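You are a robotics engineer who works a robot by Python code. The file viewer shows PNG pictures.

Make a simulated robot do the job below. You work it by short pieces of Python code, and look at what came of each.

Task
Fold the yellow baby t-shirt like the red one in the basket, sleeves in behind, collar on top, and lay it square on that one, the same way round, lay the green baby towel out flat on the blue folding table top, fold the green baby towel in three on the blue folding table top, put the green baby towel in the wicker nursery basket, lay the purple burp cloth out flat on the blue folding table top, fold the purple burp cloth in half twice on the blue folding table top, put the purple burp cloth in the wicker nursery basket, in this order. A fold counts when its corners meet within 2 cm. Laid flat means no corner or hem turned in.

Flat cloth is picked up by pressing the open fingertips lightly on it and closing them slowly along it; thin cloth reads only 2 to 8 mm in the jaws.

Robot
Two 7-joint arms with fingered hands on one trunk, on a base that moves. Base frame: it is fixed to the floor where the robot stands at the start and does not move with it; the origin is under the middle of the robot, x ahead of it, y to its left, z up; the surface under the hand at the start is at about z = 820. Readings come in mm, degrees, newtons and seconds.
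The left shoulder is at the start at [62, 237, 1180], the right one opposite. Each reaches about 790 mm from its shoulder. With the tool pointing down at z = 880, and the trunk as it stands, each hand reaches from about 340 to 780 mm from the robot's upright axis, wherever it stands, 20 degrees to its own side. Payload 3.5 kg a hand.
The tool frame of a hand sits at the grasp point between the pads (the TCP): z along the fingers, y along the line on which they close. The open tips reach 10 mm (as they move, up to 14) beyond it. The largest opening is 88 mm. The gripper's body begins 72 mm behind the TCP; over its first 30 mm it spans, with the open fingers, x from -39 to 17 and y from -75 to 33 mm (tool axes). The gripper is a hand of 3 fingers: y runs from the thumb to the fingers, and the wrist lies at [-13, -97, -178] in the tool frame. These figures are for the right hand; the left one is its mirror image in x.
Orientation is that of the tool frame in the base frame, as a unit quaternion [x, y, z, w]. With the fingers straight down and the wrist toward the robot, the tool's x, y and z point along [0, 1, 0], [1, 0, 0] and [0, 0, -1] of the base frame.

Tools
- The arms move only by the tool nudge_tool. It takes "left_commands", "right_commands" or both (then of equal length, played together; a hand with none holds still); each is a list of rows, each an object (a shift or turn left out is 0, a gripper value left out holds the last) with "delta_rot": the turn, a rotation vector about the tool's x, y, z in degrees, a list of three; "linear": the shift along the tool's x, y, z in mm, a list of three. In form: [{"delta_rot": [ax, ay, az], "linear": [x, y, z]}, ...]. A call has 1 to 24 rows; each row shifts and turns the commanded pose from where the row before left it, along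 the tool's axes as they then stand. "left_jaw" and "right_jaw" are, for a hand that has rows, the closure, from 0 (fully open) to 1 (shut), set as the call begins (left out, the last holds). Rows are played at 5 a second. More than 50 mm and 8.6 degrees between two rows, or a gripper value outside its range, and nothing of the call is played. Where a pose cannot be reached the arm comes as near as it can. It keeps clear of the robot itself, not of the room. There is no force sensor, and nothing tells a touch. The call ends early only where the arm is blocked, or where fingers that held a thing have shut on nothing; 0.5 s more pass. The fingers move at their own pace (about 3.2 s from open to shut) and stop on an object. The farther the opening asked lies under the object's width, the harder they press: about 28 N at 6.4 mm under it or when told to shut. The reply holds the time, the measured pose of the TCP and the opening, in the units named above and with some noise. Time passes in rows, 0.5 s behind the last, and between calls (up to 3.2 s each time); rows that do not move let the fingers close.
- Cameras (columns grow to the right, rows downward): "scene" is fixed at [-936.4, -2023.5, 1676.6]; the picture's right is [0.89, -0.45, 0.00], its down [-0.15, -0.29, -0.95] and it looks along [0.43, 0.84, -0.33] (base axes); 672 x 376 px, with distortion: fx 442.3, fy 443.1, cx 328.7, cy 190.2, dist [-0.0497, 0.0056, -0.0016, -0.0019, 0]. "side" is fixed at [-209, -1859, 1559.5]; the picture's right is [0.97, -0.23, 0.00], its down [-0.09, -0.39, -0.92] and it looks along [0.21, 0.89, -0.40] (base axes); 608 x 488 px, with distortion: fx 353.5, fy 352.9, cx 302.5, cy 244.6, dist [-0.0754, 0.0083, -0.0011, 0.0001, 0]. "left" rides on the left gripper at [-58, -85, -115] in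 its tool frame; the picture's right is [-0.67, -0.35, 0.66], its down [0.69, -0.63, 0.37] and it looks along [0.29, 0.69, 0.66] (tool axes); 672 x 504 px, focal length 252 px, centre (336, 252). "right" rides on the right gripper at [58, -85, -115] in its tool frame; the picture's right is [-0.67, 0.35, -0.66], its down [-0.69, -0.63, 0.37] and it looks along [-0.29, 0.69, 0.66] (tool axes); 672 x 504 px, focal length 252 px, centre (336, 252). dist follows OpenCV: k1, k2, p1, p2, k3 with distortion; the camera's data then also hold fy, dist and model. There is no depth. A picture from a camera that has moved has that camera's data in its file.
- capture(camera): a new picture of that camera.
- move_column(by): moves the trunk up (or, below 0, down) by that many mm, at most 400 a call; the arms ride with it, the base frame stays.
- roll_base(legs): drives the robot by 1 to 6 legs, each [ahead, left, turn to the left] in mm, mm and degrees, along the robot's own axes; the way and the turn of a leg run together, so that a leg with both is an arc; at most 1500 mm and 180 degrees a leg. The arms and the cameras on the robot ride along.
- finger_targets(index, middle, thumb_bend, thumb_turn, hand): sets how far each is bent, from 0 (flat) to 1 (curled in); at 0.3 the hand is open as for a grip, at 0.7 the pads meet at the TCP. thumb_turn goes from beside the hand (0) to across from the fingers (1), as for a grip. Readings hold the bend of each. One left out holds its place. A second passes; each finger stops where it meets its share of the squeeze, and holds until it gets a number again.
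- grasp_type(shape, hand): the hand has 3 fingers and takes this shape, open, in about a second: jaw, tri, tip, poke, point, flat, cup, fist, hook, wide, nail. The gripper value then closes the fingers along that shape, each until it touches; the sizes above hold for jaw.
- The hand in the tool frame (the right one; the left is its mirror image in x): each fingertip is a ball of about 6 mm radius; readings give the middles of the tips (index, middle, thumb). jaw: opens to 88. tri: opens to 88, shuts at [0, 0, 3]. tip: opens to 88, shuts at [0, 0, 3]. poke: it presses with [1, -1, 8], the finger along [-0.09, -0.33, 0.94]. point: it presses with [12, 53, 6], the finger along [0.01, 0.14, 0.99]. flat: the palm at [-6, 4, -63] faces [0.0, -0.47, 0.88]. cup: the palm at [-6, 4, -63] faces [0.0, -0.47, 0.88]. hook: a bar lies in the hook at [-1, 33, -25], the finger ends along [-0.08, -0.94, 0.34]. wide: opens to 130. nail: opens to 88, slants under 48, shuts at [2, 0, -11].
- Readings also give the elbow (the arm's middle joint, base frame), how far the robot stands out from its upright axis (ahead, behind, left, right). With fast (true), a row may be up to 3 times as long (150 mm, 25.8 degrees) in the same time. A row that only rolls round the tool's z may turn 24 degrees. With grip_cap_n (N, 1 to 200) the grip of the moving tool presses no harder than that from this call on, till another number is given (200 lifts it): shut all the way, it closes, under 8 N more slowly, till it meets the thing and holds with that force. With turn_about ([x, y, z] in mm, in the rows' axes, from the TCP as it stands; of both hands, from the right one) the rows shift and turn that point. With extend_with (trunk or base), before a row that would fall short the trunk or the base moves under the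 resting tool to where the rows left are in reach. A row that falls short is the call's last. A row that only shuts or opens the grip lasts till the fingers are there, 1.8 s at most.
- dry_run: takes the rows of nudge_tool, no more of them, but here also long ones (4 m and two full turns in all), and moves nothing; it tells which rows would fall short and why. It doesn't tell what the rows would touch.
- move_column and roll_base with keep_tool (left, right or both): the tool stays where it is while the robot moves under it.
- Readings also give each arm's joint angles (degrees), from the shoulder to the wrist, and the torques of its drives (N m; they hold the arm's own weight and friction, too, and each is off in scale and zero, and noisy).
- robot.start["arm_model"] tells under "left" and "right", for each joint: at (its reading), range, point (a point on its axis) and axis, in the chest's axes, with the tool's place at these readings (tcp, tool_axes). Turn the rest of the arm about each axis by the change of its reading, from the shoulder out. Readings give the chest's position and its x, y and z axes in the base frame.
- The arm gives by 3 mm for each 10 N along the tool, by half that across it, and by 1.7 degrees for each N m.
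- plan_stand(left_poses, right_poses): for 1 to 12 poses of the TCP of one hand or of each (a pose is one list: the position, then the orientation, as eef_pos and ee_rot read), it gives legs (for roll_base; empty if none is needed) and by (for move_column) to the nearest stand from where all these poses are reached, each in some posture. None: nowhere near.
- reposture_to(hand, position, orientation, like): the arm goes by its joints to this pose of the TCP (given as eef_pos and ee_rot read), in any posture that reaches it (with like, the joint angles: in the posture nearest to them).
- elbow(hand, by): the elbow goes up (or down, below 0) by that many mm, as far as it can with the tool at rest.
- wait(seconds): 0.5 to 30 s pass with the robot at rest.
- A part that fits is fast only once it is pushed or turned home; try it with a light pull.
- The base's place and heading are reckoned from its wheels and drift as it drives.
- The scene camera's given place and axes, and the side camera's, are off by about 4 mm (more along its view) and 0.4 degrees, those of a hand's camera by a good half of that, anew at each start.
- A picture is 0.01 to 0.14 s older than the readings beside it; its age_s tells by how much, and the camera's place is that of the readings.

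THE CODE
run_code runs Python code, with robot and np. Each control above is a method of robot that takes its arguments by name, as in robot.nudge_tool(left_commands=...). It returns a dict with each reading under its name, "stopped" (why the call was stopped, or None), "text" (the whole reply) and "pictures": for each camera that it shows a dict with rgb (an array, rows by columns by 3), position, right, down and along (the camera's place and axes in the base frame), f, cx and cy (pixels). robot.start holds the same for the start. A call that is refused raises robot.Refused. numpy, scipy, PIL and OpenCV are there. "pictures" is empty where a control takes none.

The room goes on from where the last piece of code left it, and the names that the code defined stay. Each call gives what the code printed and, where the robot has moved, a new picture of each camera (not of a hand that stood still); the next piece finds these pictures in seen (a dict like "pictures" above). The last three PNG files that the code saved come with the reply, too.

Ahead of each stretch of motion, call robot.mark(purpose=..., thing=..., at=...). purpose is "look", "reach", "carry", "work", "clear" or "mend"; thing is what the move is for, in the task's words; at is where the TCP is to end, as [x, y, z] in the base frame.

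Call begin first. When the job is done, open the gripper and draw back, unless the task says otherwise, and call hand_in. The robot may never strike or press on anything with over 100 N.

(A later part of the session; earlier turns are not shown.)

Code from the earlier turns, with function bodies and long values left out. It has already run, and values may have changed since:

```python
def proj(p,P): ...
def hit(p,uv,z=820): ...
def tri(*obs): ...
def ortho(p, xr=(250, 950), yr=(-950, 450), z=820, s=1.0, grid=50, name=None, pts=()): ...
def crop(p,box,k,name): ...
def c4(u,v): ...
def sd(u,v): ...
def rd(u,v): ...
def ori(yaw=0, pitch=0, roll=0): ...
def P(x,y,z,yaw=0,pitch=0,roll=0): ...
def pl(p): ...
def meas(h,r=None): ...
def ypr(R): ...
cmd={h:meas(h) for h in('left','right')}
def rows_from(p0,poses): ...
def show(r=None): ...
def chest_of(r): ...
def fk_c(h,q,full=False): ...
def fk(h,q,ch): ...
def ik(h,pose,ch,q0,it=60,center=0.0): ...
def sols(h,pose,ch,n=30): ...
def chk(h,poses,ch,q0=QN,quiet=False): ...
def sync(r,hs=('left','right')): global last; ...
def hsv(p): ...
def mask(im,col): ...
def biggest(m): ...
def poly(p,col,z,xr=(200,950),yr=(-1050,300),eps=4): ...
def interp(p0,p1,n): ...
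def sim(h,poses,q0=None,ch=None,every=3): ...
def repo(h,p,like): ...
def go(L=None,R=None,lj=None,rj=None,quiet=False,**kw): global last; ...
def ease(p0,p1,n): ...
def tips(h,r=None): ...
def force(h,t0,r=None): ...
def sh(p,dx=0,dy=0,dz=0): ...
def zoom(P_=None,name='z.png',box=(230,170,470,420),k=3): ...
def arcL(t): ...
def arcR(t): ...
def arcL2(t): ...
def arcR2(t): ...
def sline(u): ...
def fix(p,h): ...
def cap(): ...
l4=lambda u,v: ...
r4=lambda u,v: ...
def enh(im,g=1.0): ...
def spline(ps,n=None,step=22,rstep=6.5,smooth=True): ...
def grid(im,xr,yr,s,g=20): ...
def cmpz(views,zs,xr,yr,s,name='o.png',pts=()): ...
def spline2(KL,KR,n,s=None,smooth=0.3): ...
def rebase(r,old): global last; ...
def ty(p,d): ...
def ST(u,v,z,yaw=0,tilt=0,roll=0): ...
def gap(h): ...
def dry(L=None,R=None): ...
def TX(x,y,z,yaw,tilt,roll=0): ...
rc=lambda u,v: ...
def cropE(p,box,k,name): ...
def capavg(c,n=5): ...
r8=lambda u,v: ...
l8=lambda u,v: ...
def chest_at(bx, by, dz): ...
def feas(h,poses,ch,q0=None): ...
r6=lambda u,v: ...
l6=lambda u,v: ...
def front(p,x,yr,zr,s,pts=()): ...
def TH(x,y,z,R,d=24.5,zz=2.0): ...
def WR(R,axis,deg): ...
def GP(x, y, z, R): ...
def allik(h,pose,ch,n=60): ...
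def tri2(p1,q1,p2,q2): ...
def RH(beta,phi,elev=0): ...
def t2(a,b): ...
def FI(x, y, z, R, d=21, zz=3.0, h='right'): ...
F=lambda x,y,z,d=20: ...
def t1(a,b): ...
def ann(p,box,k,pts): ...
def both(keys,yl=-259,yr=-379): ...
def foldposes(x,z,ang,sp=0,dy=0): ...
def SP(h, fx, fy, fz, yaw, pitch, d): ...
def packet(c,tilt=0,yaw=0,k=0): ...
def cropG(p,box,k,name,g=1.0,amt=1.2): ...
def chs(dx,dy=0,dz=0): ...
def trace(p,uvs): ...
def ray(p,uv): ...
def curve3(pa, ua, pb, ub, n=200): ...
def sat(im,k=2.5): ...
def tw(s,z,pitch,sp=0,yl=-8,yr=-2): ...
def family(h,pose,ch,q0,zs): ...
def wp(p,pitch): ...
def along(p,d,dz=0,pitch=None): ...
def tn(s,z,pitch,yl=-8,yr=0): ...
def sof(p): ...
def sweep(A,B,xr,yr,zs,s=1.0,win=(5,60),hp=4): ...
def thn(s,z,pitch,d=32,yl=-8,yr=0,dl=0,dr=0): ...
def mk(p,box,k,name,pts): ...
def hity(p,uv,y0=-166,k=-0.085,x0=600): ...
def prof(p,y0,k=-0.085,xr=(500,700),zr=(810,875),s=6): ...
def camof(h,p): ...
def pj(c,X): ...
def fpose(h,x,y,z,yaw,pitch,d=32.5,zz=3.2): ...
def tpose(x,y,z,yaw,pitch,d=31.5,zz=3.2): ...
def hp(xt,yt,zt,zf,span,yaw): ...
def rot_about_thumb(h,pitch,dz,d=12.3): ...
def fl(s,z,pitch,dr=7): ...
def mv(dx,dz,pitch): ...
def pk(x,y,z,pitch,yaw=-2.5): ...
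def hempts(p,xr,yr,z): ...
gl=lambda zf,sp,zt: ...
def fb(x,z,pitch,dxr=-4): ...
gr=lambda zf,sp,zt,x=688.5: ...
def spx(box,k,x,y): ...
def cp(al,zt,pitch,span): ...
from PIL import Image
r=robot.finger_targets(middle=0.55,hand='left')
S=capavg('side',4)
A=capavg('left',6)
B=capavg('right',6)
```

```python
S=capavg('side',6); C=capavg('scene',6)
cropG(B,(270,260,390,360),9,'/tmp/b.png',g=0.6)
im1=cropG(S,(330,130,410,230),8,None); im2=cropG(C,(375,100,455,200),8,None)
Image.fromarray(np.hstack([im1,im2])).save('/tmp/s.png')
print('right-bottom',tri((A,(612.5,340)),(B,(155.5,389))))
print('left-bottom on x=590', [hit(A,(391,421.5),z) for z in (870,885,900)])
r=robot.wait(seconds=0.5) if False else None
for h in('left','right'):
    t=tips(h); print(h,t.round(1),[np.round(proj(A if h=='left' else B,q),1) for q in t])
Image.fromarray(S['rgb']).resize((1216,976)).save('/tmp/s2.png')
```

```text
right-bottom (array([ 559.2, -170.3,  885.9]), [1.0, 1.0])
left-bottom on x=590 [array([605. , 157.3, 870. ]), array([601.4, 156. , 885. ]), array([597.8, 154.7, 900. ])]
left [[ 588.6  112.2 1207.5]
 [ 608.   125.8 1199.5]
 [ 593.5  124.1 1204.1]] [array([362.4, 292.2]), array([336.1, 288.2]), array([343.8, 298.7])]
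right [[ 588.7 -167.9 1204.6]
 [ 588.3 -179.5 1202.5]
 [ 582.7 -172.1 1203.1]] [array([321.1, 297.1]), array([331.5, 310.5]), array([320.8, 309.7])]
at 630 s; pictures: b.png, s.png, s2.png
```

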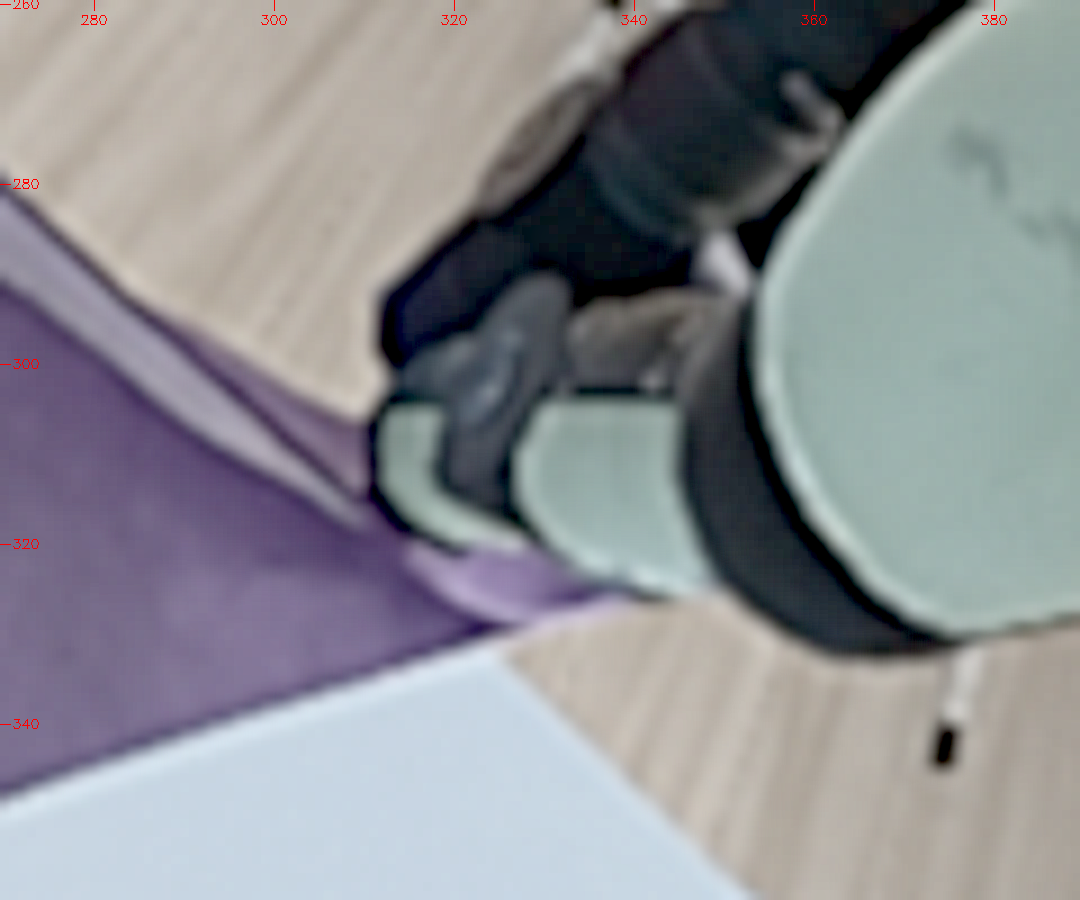

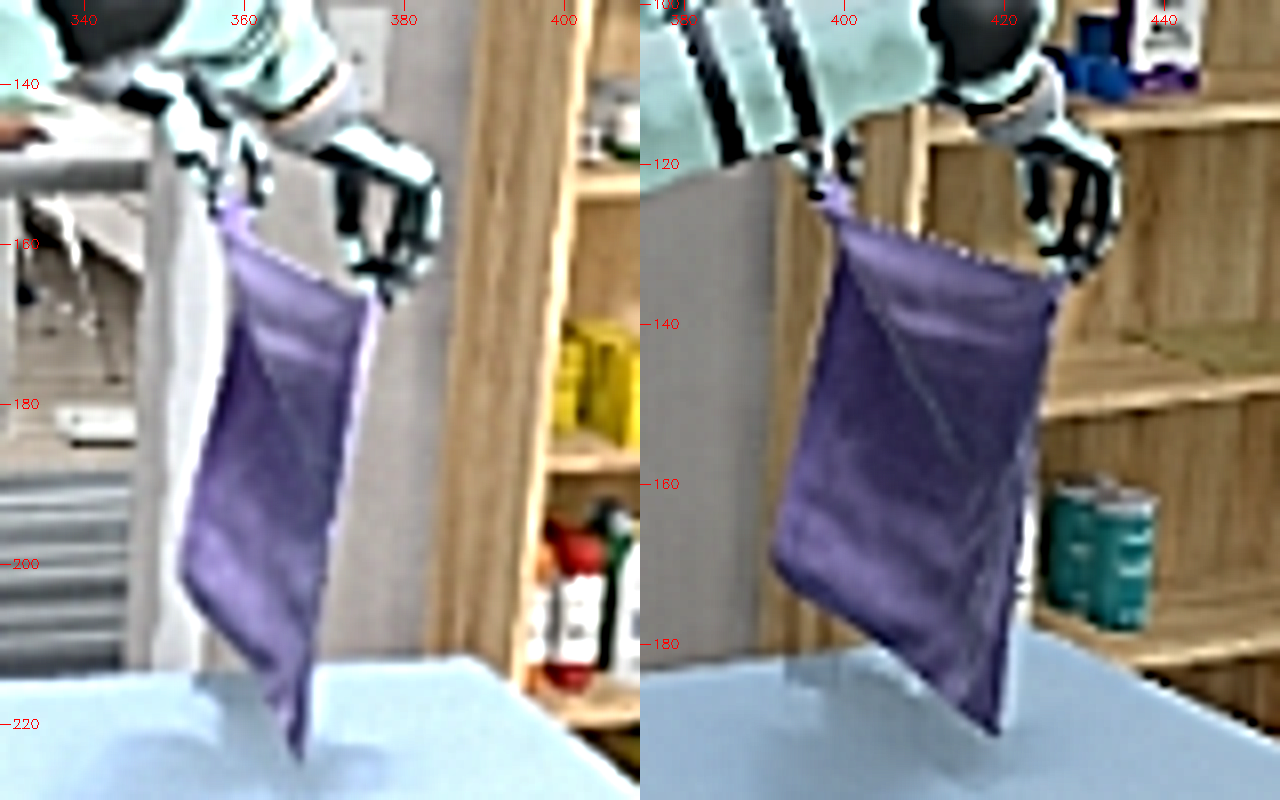

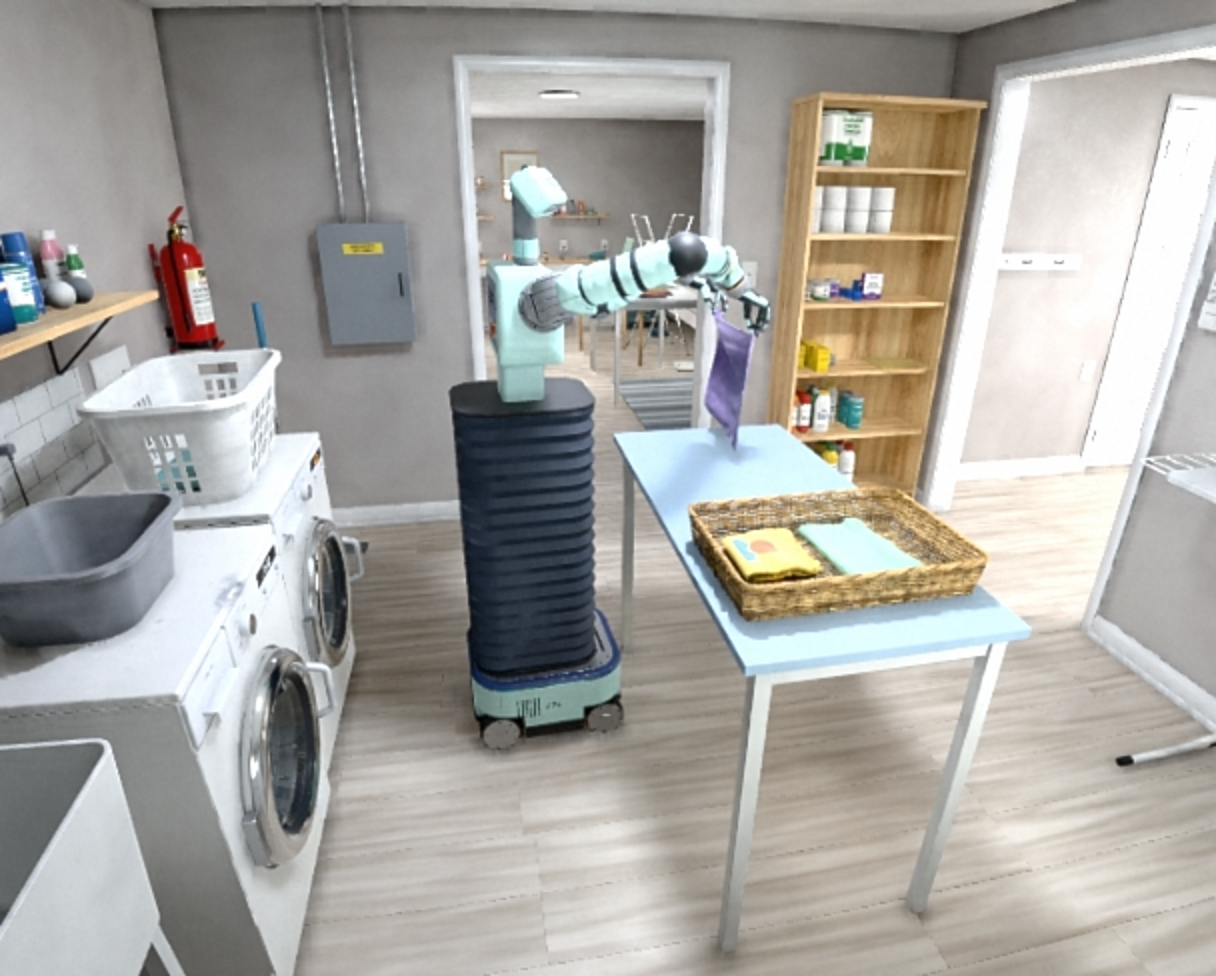

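```python
r=robot.wait(seconds=0.5); last=r
print(r['left_bend'],r['left_fingertips'],r['right_fingertips'])
A=capavg('left',6)
t=tips('left'); print(t.round(1))
mk(A,(300,240,420,330),9,'/tmp/a.png',[(t[0],(255,0,0)),(t[1],(0,255,0)),(t[2],(0,0,255))])
yl,yr_=119,-170
KL=[cmd['left'],P(700,yl,1190,0,14,-25),P(775,yl,1165,0,22,-25),P(755,yl,1135,0,22,-25),P(660,yl,1045,0,20,-25),P(520,yl,915,0,16,-25),P(440,yl,856,0,15,-25),P(405,yl,842,0,15,-25)]
KR=[cmd['right']]+[P(k[0][0]-1,yr_,k[0][2],0,ypr(k[1])[1],0) for k in KL[1:]]
for k in KL: print(k[0],ypr(k[1]))
LL,RR=spline2(KL,KR,40)
sim('left',LL,every=4); sim('right',RR,every=4)
dry(KL[1:],KR[1:])
```

```text
[0.73, 0.55, 0.7, 1.0] [[-6.0, -4.8, 1.1], [8.7, 23.5, 2.8], [4.2, 10.3, -3.1]] [[2.6, -0.1, 2.0], [-9.0, -0.7, 4.1], [-1.6, -6.2, 3.1]]
[[ 585.1  113.7 1207.6]
 [ 613.9  126.3 1202. ]
 [ 600.2  124.7 1208.2]]
[ 590.  120. 1205.] [ -0.   4. -25.]
[ 700.  119. 1190.] [  0.  14. -25.]
[ 775.  119. 1165.] [ -0.  22. -25.]
[ 755.  119. 1135.] [ -0.  22. -25.]
[ 660.  119. 1045.] [  0.  20. -25.]
[520. 119. 915.] [  0.  16. -25.]
[440. 119. 856.] [  0.  15. -25.]
[405. 119. 842.] [  0.  15. -25.]
   left [ 643.9  119.3 1200. ] [ -0.    8.8 -25. ] q [ 58.  37. -22.  84.  73. -84.  66.] e 0 a 0 elb [ 306.  334. 1203.]
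   left [ 706.5  119.  1188.7] [  0.   14.6 -25. ] q [ 62.  31. -22.  67.  66. -68.  50.] e 0 a 0 elb [ 323.  301. 1211.]
   left [ 774.9  119.  1165.9] [ -0.   21.8 -25. ] q [ 71.  23. -22.  37.  66. -45.  22.] e 0 a 0 elb [ 345.  249. 1241.]
   left [ 729.6  119.  1107.3] [ -0.   21.4 -25. ] q [ 56.  26. -24.  59.  57. -47.  36.] e 0 a 0 elb [ 310.  287. 1173.]
   left [ 670.7  119.  1054.8] [ -0.   20.2 -25. ] q [ 42.  28. -24.  76.  49. -49.  45.] e 0 a 0 elb [ 264.  313. 1119.]
   left [ 613.8  119.  1000.6] [  0.   18.7 -25. ] q [ 31.  28. -24.  87.  43. -49.  49.] e 0 a 0 elb [ 214.  326. 1079.]
   left [558.6 119.  948.4] [  0.   17.1 -25. ] q [ 20.  28. -24.  94.  37. -46.  49.] e 0 a 0 elb [ 163.  331. 1051.]
   left [504.7 119.  902.3] [  0.   15.8 -25. ] q [ 10.  27. -25.  98.  31. -42.  49.] e 0 a 0 elb [ 111.  332. 1032.]
   left [453.7 119.  863.7] [  0.   15.2 -25. ] q [  1.  26. -26. 100.  25. -37.  47.] e 0 a 0 elb [  63.  330. 1023.]
   left [405. 119. 842.] [  0.  15. -25.] q [ -7.  25. -27. 104.  20. -32.  45.] e 0 a 0 elb [  16.  328. 1021.]
   right [ 643.3 -170.  1200. ] [0.  8.8 0. ] q [100.  51. -92.  85.  83. -65.  86.] e 0 a 0 elb [ 321. -386. 1402.]
   right [ 705.5 -170.  1188.7] [ 0.  14.6  0. ] q [ 96.  43. -91.  69.  76. -56.  79.] e 0 a 0 elb [ 340. -355. 1375.]
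   right [ 773.9 -170.  1165.9] [ 0.  21.8  0. ] q [ 91.  30. -91.  43.  70. -41.  68.] e 0 a 0 elb [ 357. -298. 1331.]
   right [ 728.6 -170.  1107.3] [ 0.  21.4  0. ] q [ 87.  38. -94.  64.  52. -46.  92.] e 0 a 0 elb [ 349. -343. 1319.]
   right [ 669.7 -170.  1054.8] [ 0.  20.2  0. ] q [ 81.  43. -93.  81.  42. -56. 107.] e 0 a 0 elb [ 337. -377. 1299.]
   right [ 612.8 -170.  1000.6] [ 0.  18.7  0. ] q [ 75.  45. -94.  91.  35. -64. 118.] e 0 a 0 elb [ 325. -397. 1269.]
   right [ 557.6 -170.   948.4] [ 0.  17.1  0. ] q [ 67.  45. -95.  98.  29. -71. 125.] e 0 a 0 elb [ 312. -408. 1236.]
   right [ 503.7 -170.   902.3] [ 0.  15.8  0. ] q [ 60.  44. -97. 102.  23. -77. 131.] e 0 a 0 elb [ 295. -415. 1202.]
   right [ 452.7 -170.   863.7] [ 0.  15.2  0. ] q [ 53.  43. -98. 105.  17. -82. 137.] e 0 a 0 elb [ 276. -419. 1170.]
   right [ 404. -170.  842.] [ 0. 15.  0.] q [  47.   42. -100.  108.   13.  -89.  141.] e 0 a 0 elb [ 255. -424. 1145.]
every row is in reach
left fingertips at the last pose, as now bent (base frame): [[400.0, 112.0, 844.0], [429.0, 125.0, 843.0], [414.0, 123.0, 847.0]]
right fingertips at the last pose, as now bent (base frame): [[401.0, -166.0, 842.0], [402.0, -178.0, 840.0], [396.0, -171.0, 840.0]]
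at 631 s; pictures: scene, left, side, a.png
```

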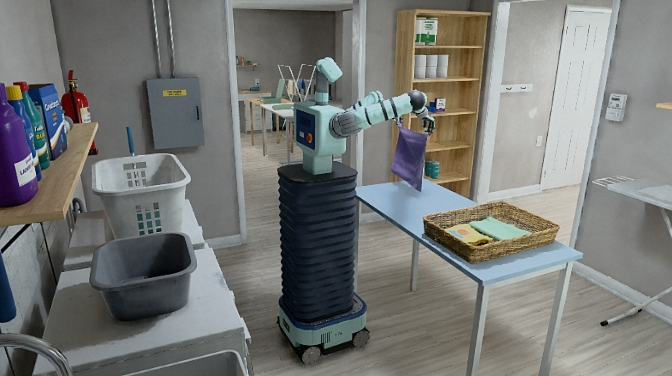

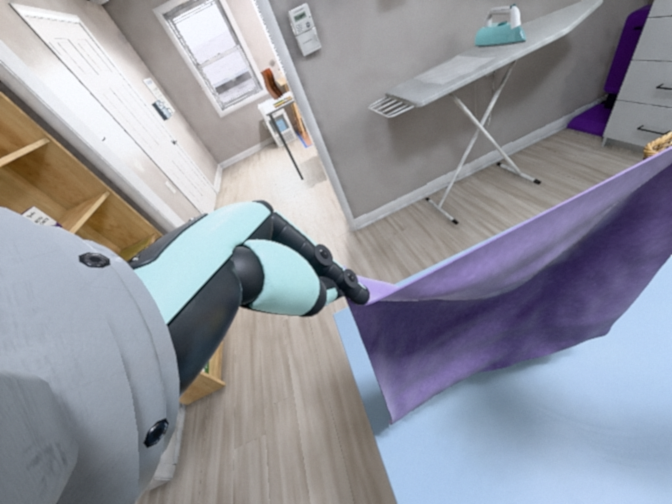

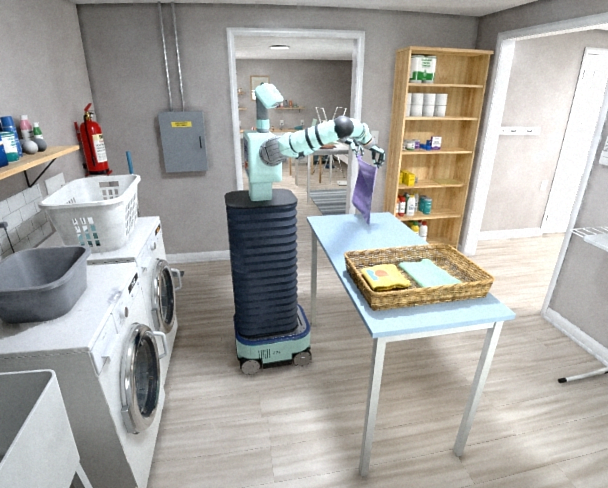

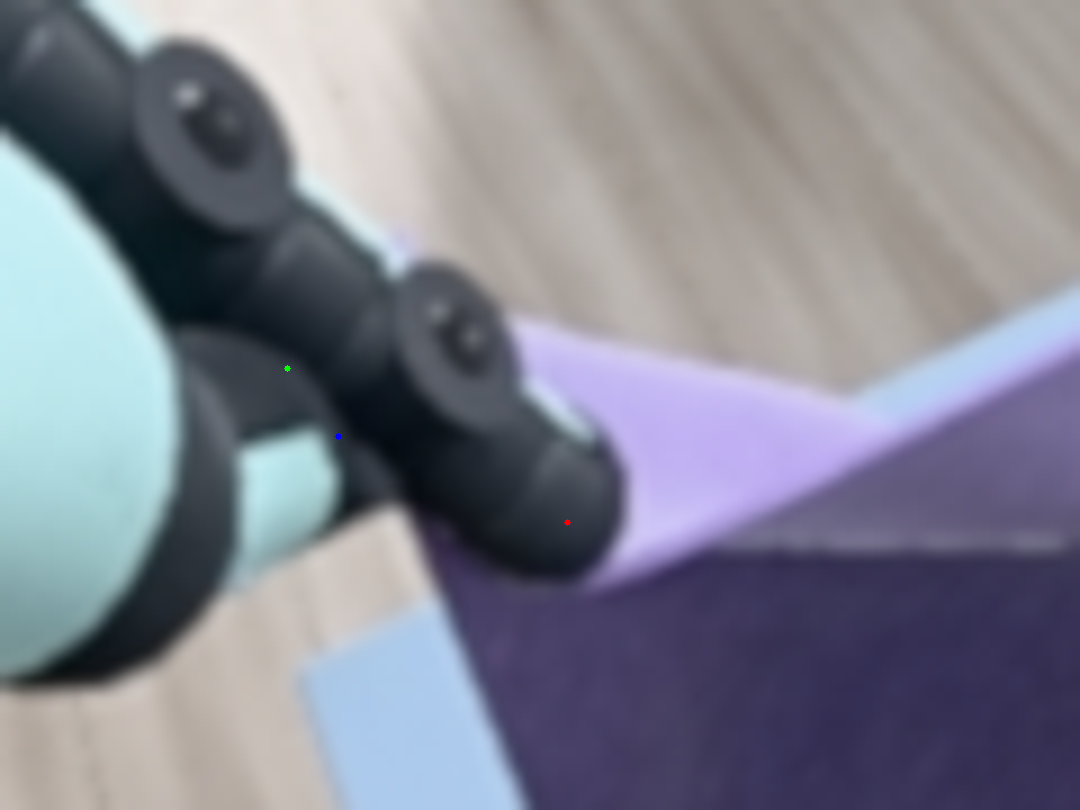

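```python
robot.mark(purpose='work',thing='purple burp cloth: lay it out flat on the table',at=[405,-195,842])
yl,yr_=95,-195
KL=[cmd['left'],P(690,105,1192,0,13,-25),P(772,yl,1166,0,22,-25)]
KR=[cmd['right'],P(690,-185,1192,0,13,0),P(772,yr_,1166,0,22,0)]
LL,RR=spline2(KL,KR,11,smooth=0.8)
go(LL,RR,quiet=True)
KL=[cmd['left'],P(740,yl,1135,0,22,-25),P(655,yl,1052,0,20,-25),P(520,yl,922,0,16,-25),P(445,yl,862,0,15,-25),P(405,yl,845,0,15,-25)]
KR=[cmd['right']]+[P(k[0][0]+3,yr_,k[0][2]+2,0,ypr(k[1])[1],0) for k in KL[1:]]
LL,RR=spline2(KL,KR,24,smooth=0.4)
go(LL,RR)
print(last['left_fingertips'],last['right_fingertips']); print(tips('left').round(1),tips('right').round(1))
A=capavg('left',4); B=capavg('right',4)
Image.fromarray(A['rgb']).resize((1344,1008)).save('/tmp/a.png')
Image.fromarray(B['rgb']).resize((1344,1008)).save('/tmp/b.png')
```

```text
t 640.4 stopped None base [17.9, -29.8, 0.3] chest [-4.2, -32.2, 1300.1]
  left [405.4  94.3 846.2] [  0.1  15.  -25. ] err [ 0.4 -0.7  1.2] w 3.5 q [ -6.  24. -29. 104.  15. -35.  51.] elb [21.0, 316.0, 1018.0]
  right [ 404.8 -194.2  849.6] [ 0.1 14.8  0.1] err [-3.2  0.8  2.6] w 0.0 q [ 46.  47. -98. 111.  11. -86. 138.] elb [242.0, -448.0, 1154.0]
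[[-6.0, -4.8, 1.1], [8.7, 23.5, 2.8], [4.2, 10.3, -3.1]] [[2.6, -0.1, 2.0], [-9.0, -0.7, 4.1], [-2.0, -6.3, 2.2]]
[[400.4  88.4 846.4]
 [429.7 101.  846.3]
 [415.1  99.4 849.9]] [[ 405.2 -191.6  847.6]
 [ 405.2 -203.2  845.4]
 [ 399.3 -196.2  845.9]]
at 640 s; pictures: scene, right, left, side, a.png, b.png
```

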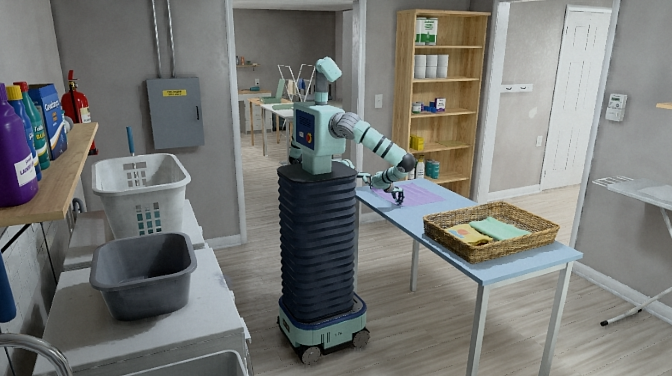

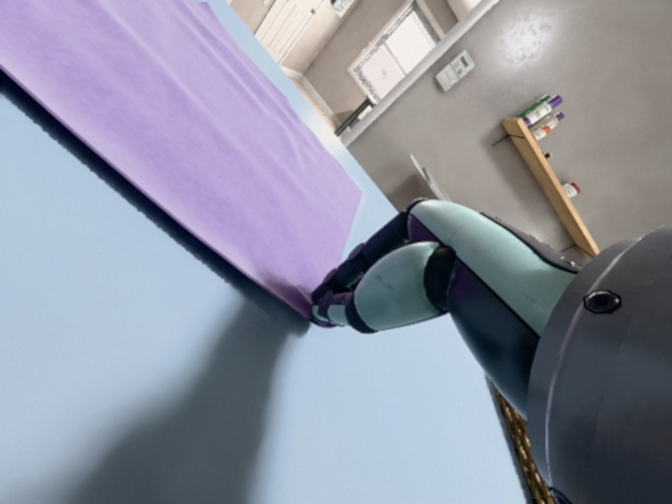

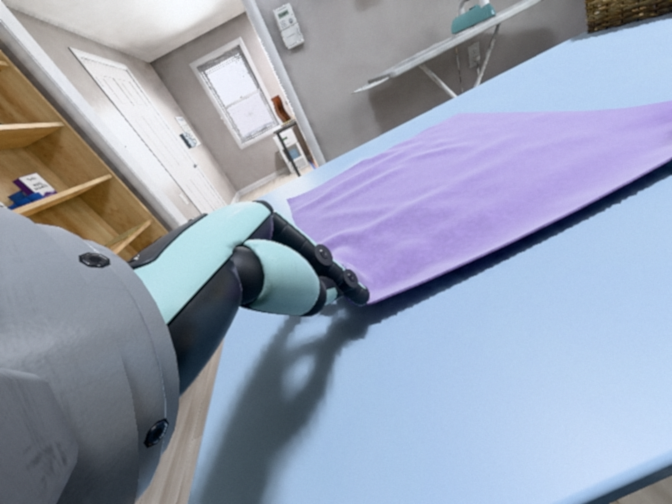

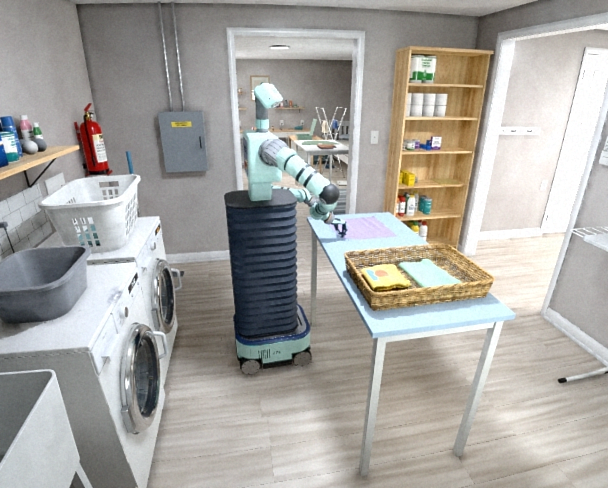

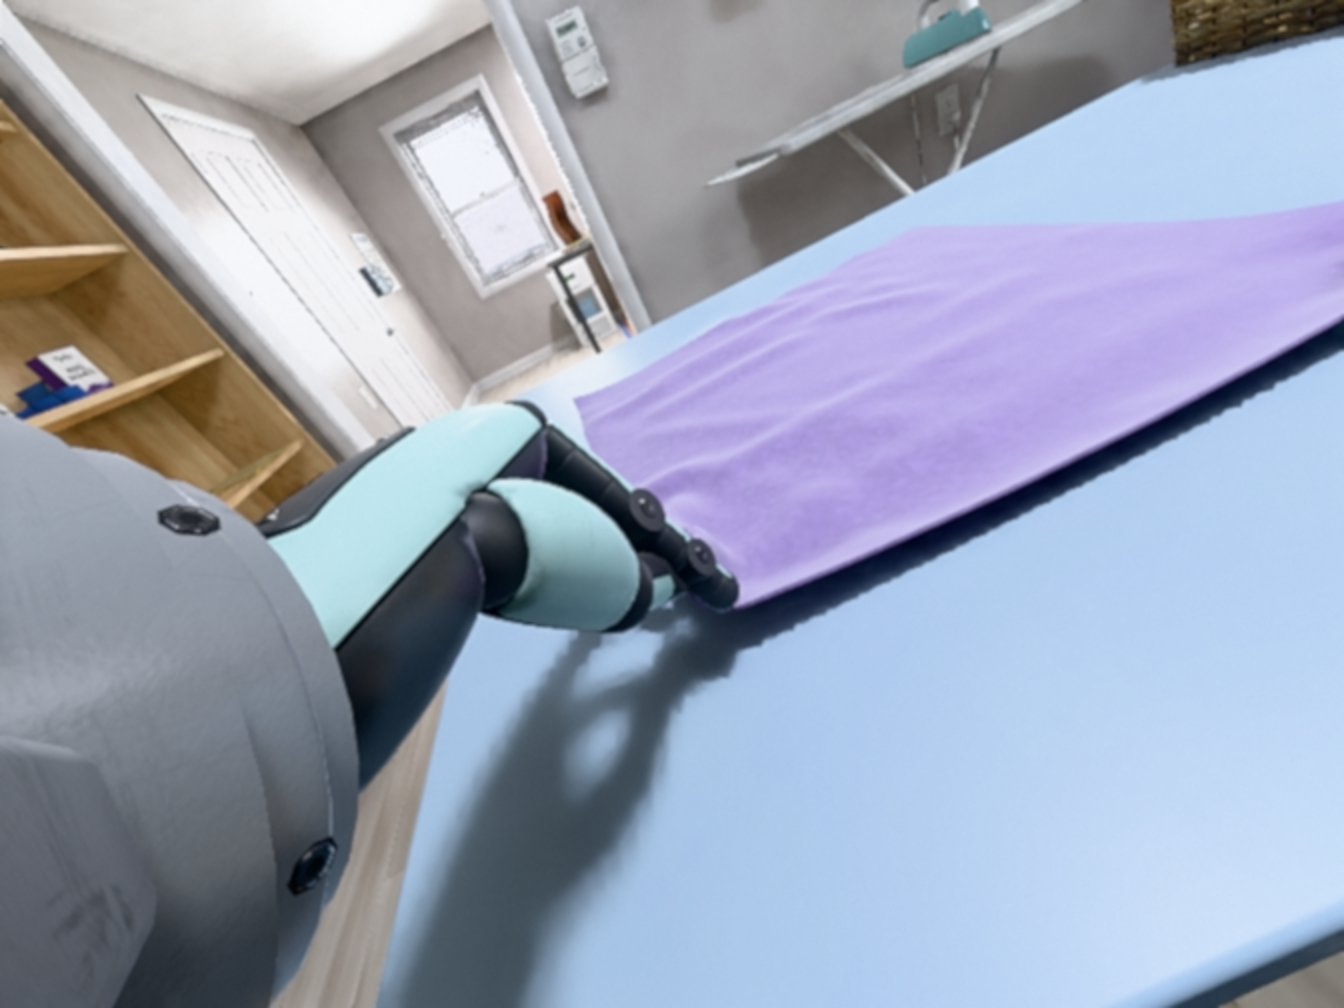

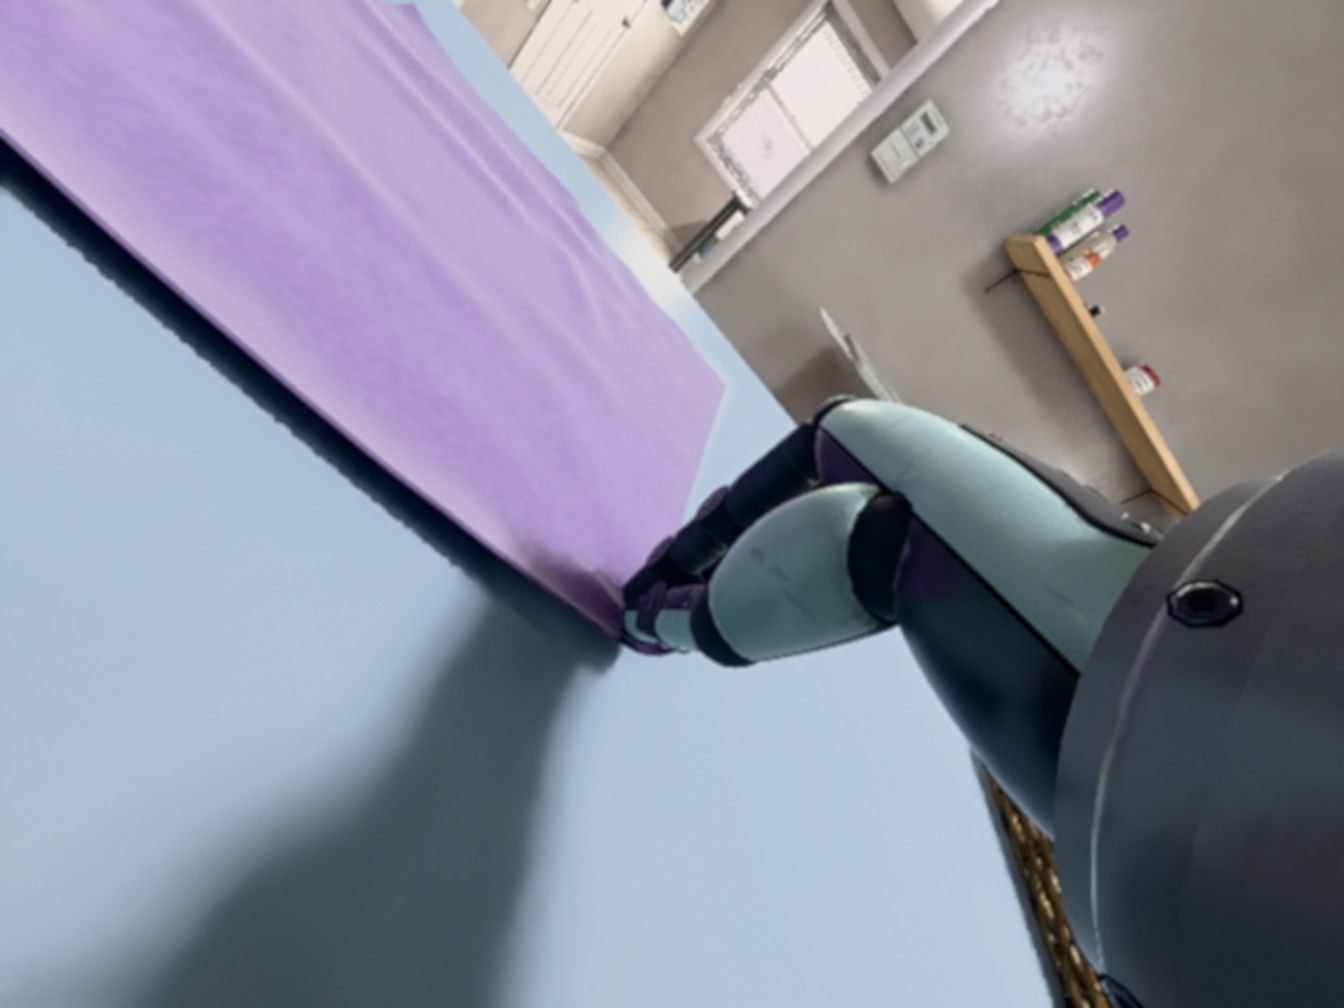

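```python
A=capavg('left',8); B=capavg('right',8)
i1=cropG(A,(300,230,410,330),7,None,g=1.3); i2=cropG(B,(260,250,370,350),7,None,g=0.8)
Image.fromarray(np.hstack([i1,i2])).save('/tmp/a.png')
xr=(360,800);yr=(-260,180)
o1=grid(ortho(A,xr,yr,822,1.6,0),xr,yr,1.6,40); o2=grid(ortho(B,xr,yr,822,1.6,0),xr,yr,1.6,40)
Image.fromarray(np.hstack([o1,o2])).save('/tmp/o.png')
print(tri((A,(457.5,113.5)),(B,(362.5,192.5))), tri((A,(287.5,199)),(B,(209,2))))
```

```text
(array([ 727.4, -220.3,  822.1]), [0.3, 0.3]) (array([722.9, 115.6, 830. ]), [2.1, 2.1])
at 640 s; pictures: a.png, o.png
```

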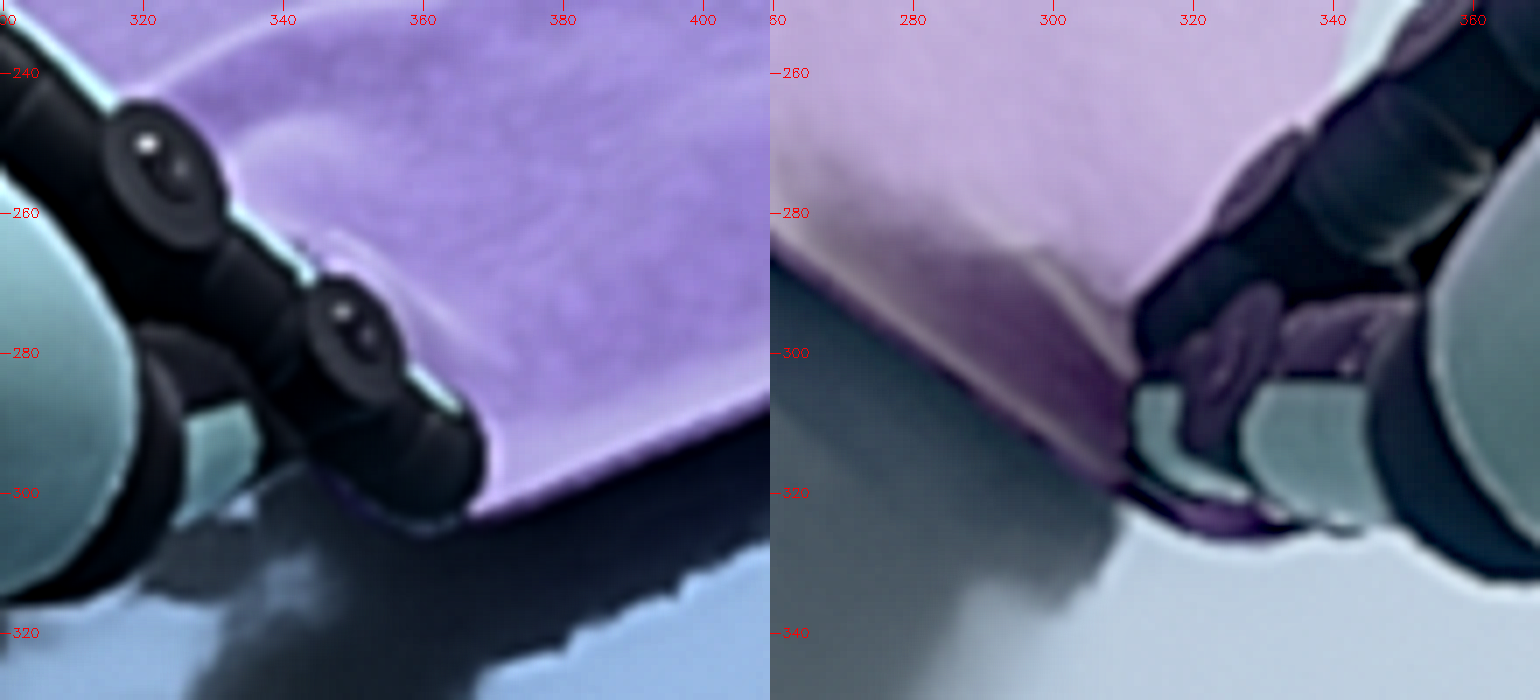

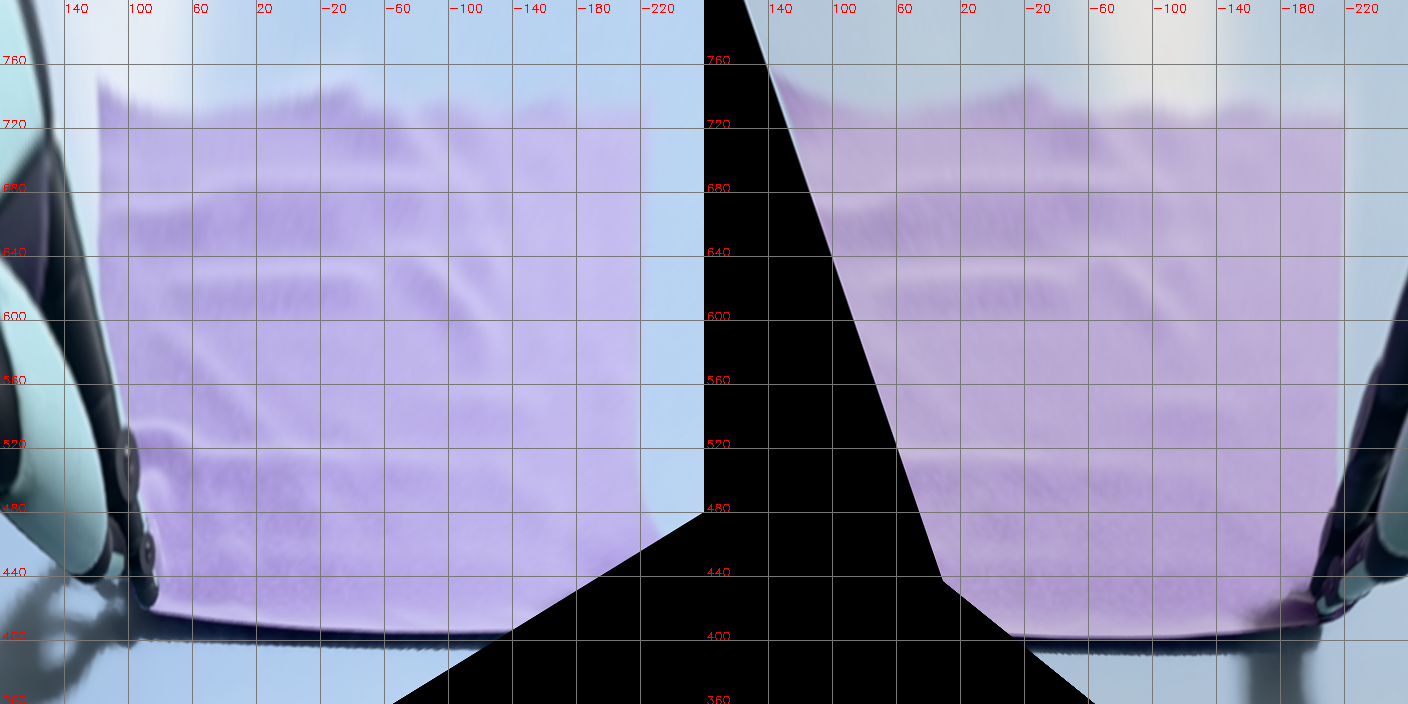

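```python
robot.mark(purpose='work',thing='purple burp cloth: lay its near hem down',at=[396,-197,836])
LL=interp(cmd['left'],P(388,97,835,0,6,-12),4); RR=interp(cmd['right'],P(402,-197,833,0,6,0),4)
go(LL,RR); print(tips('left').round(1),tips('right').round(1))
robot.mark(purpose='clear',thing='purple burp cloth',at=[370,-215,900])
# open: thumbs swing back, fingers stay above the cloth
KL=[cmd['left'],P(378,100,836,0,2,-5),P(368,108,836,0,0,0),P(352,122,840,0,0,0),P(350,126,870,0,0,0),P(372,124,915,0,0,0)]
KR=[cmd['right'],P(391,-198,834,0,2,0),P(380,-202,834,0,0,0),P(362,-216,838,0,0,0),P(358,-222,868,0,0,0),P(378,-222,913,0,0,0)]
LL,RR=spline2(KL,KR,15,s=[0,3,6,9,12,15],smooth=0.0)
go(LL,RR,lj=0.68,rj=0.68)
A=capavg('left',6); B=capavg('right',6)
Image.fromarray(A['rgb']).resize((1344,1008)).save('/tmp/a.png')
Image.fromarray(B['rgb']).resize((1344,1008)).save('/tmp/b.png')
xr=(340,780);yr=(-260,180)
o1=grid(ortho(A,xr,yr,822,1.6,0),xr,yr,1.6,40); o2=grid(ortho(B,xr,yr,822,1.6,0),xr,yr,1.6,40)
Image.fromarray(np.hstack([o1,o2])).save('/tmp/o.png')
```

```text
t 641.6 stopped None base [17.9, -29.8, 0.3] chest [-3.9, -32.6, 1300.3]
  left [388.4  95.3 836.4] [  0.3   6.2 -12.1] err [ 0.4 -1.7  1.4] w 3.5 q [ -5.  18. -30. 108.  13. -60.  56.] elb [23.0, 288.0, 1009.0]
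  right [ 399.  -196.2  835.7] [0.2 6.  0.2] err [-3.   0.8  2.7] w 0.0 q [ 49.  47. -98. 109.  20. -79. 133.] elb [253.0, -445.0, 1166.0]
[[383.6  89.2 836.1]
 [412.2 103.4 834.4]
 [398.4 100.1 839.7]] [[ 399.1 -193.6  833.7]
 [ 398.8 -205.2  831.5]
 [ 393.9 -197.   831.9]]
t 645.0 stopped None base [17.9, -29.8, 0.3] chest [-3.2, -32.5, 1299.9]
  left [372.3 123.  916.6] [ 0.2  0.1 -0.2] err [ 0.3 -1.   1.6] w 28.0 q [ -4.  13. -25. 125.  23. -98.  57.] elb [33.0, 265.1, 1003.0]
  right [ 375.5 -221.1  915.7] [ 0.  -0.1  0.2] err [-2.5  0.9  2.7] w 27.5 q [ 56.  60. -97. 128.  35. -82. 128.] elb [249.0, -486.0, 1231.0]
at 645 s; pictures: scene, right, left, side, a.png, b.png, o.png
```

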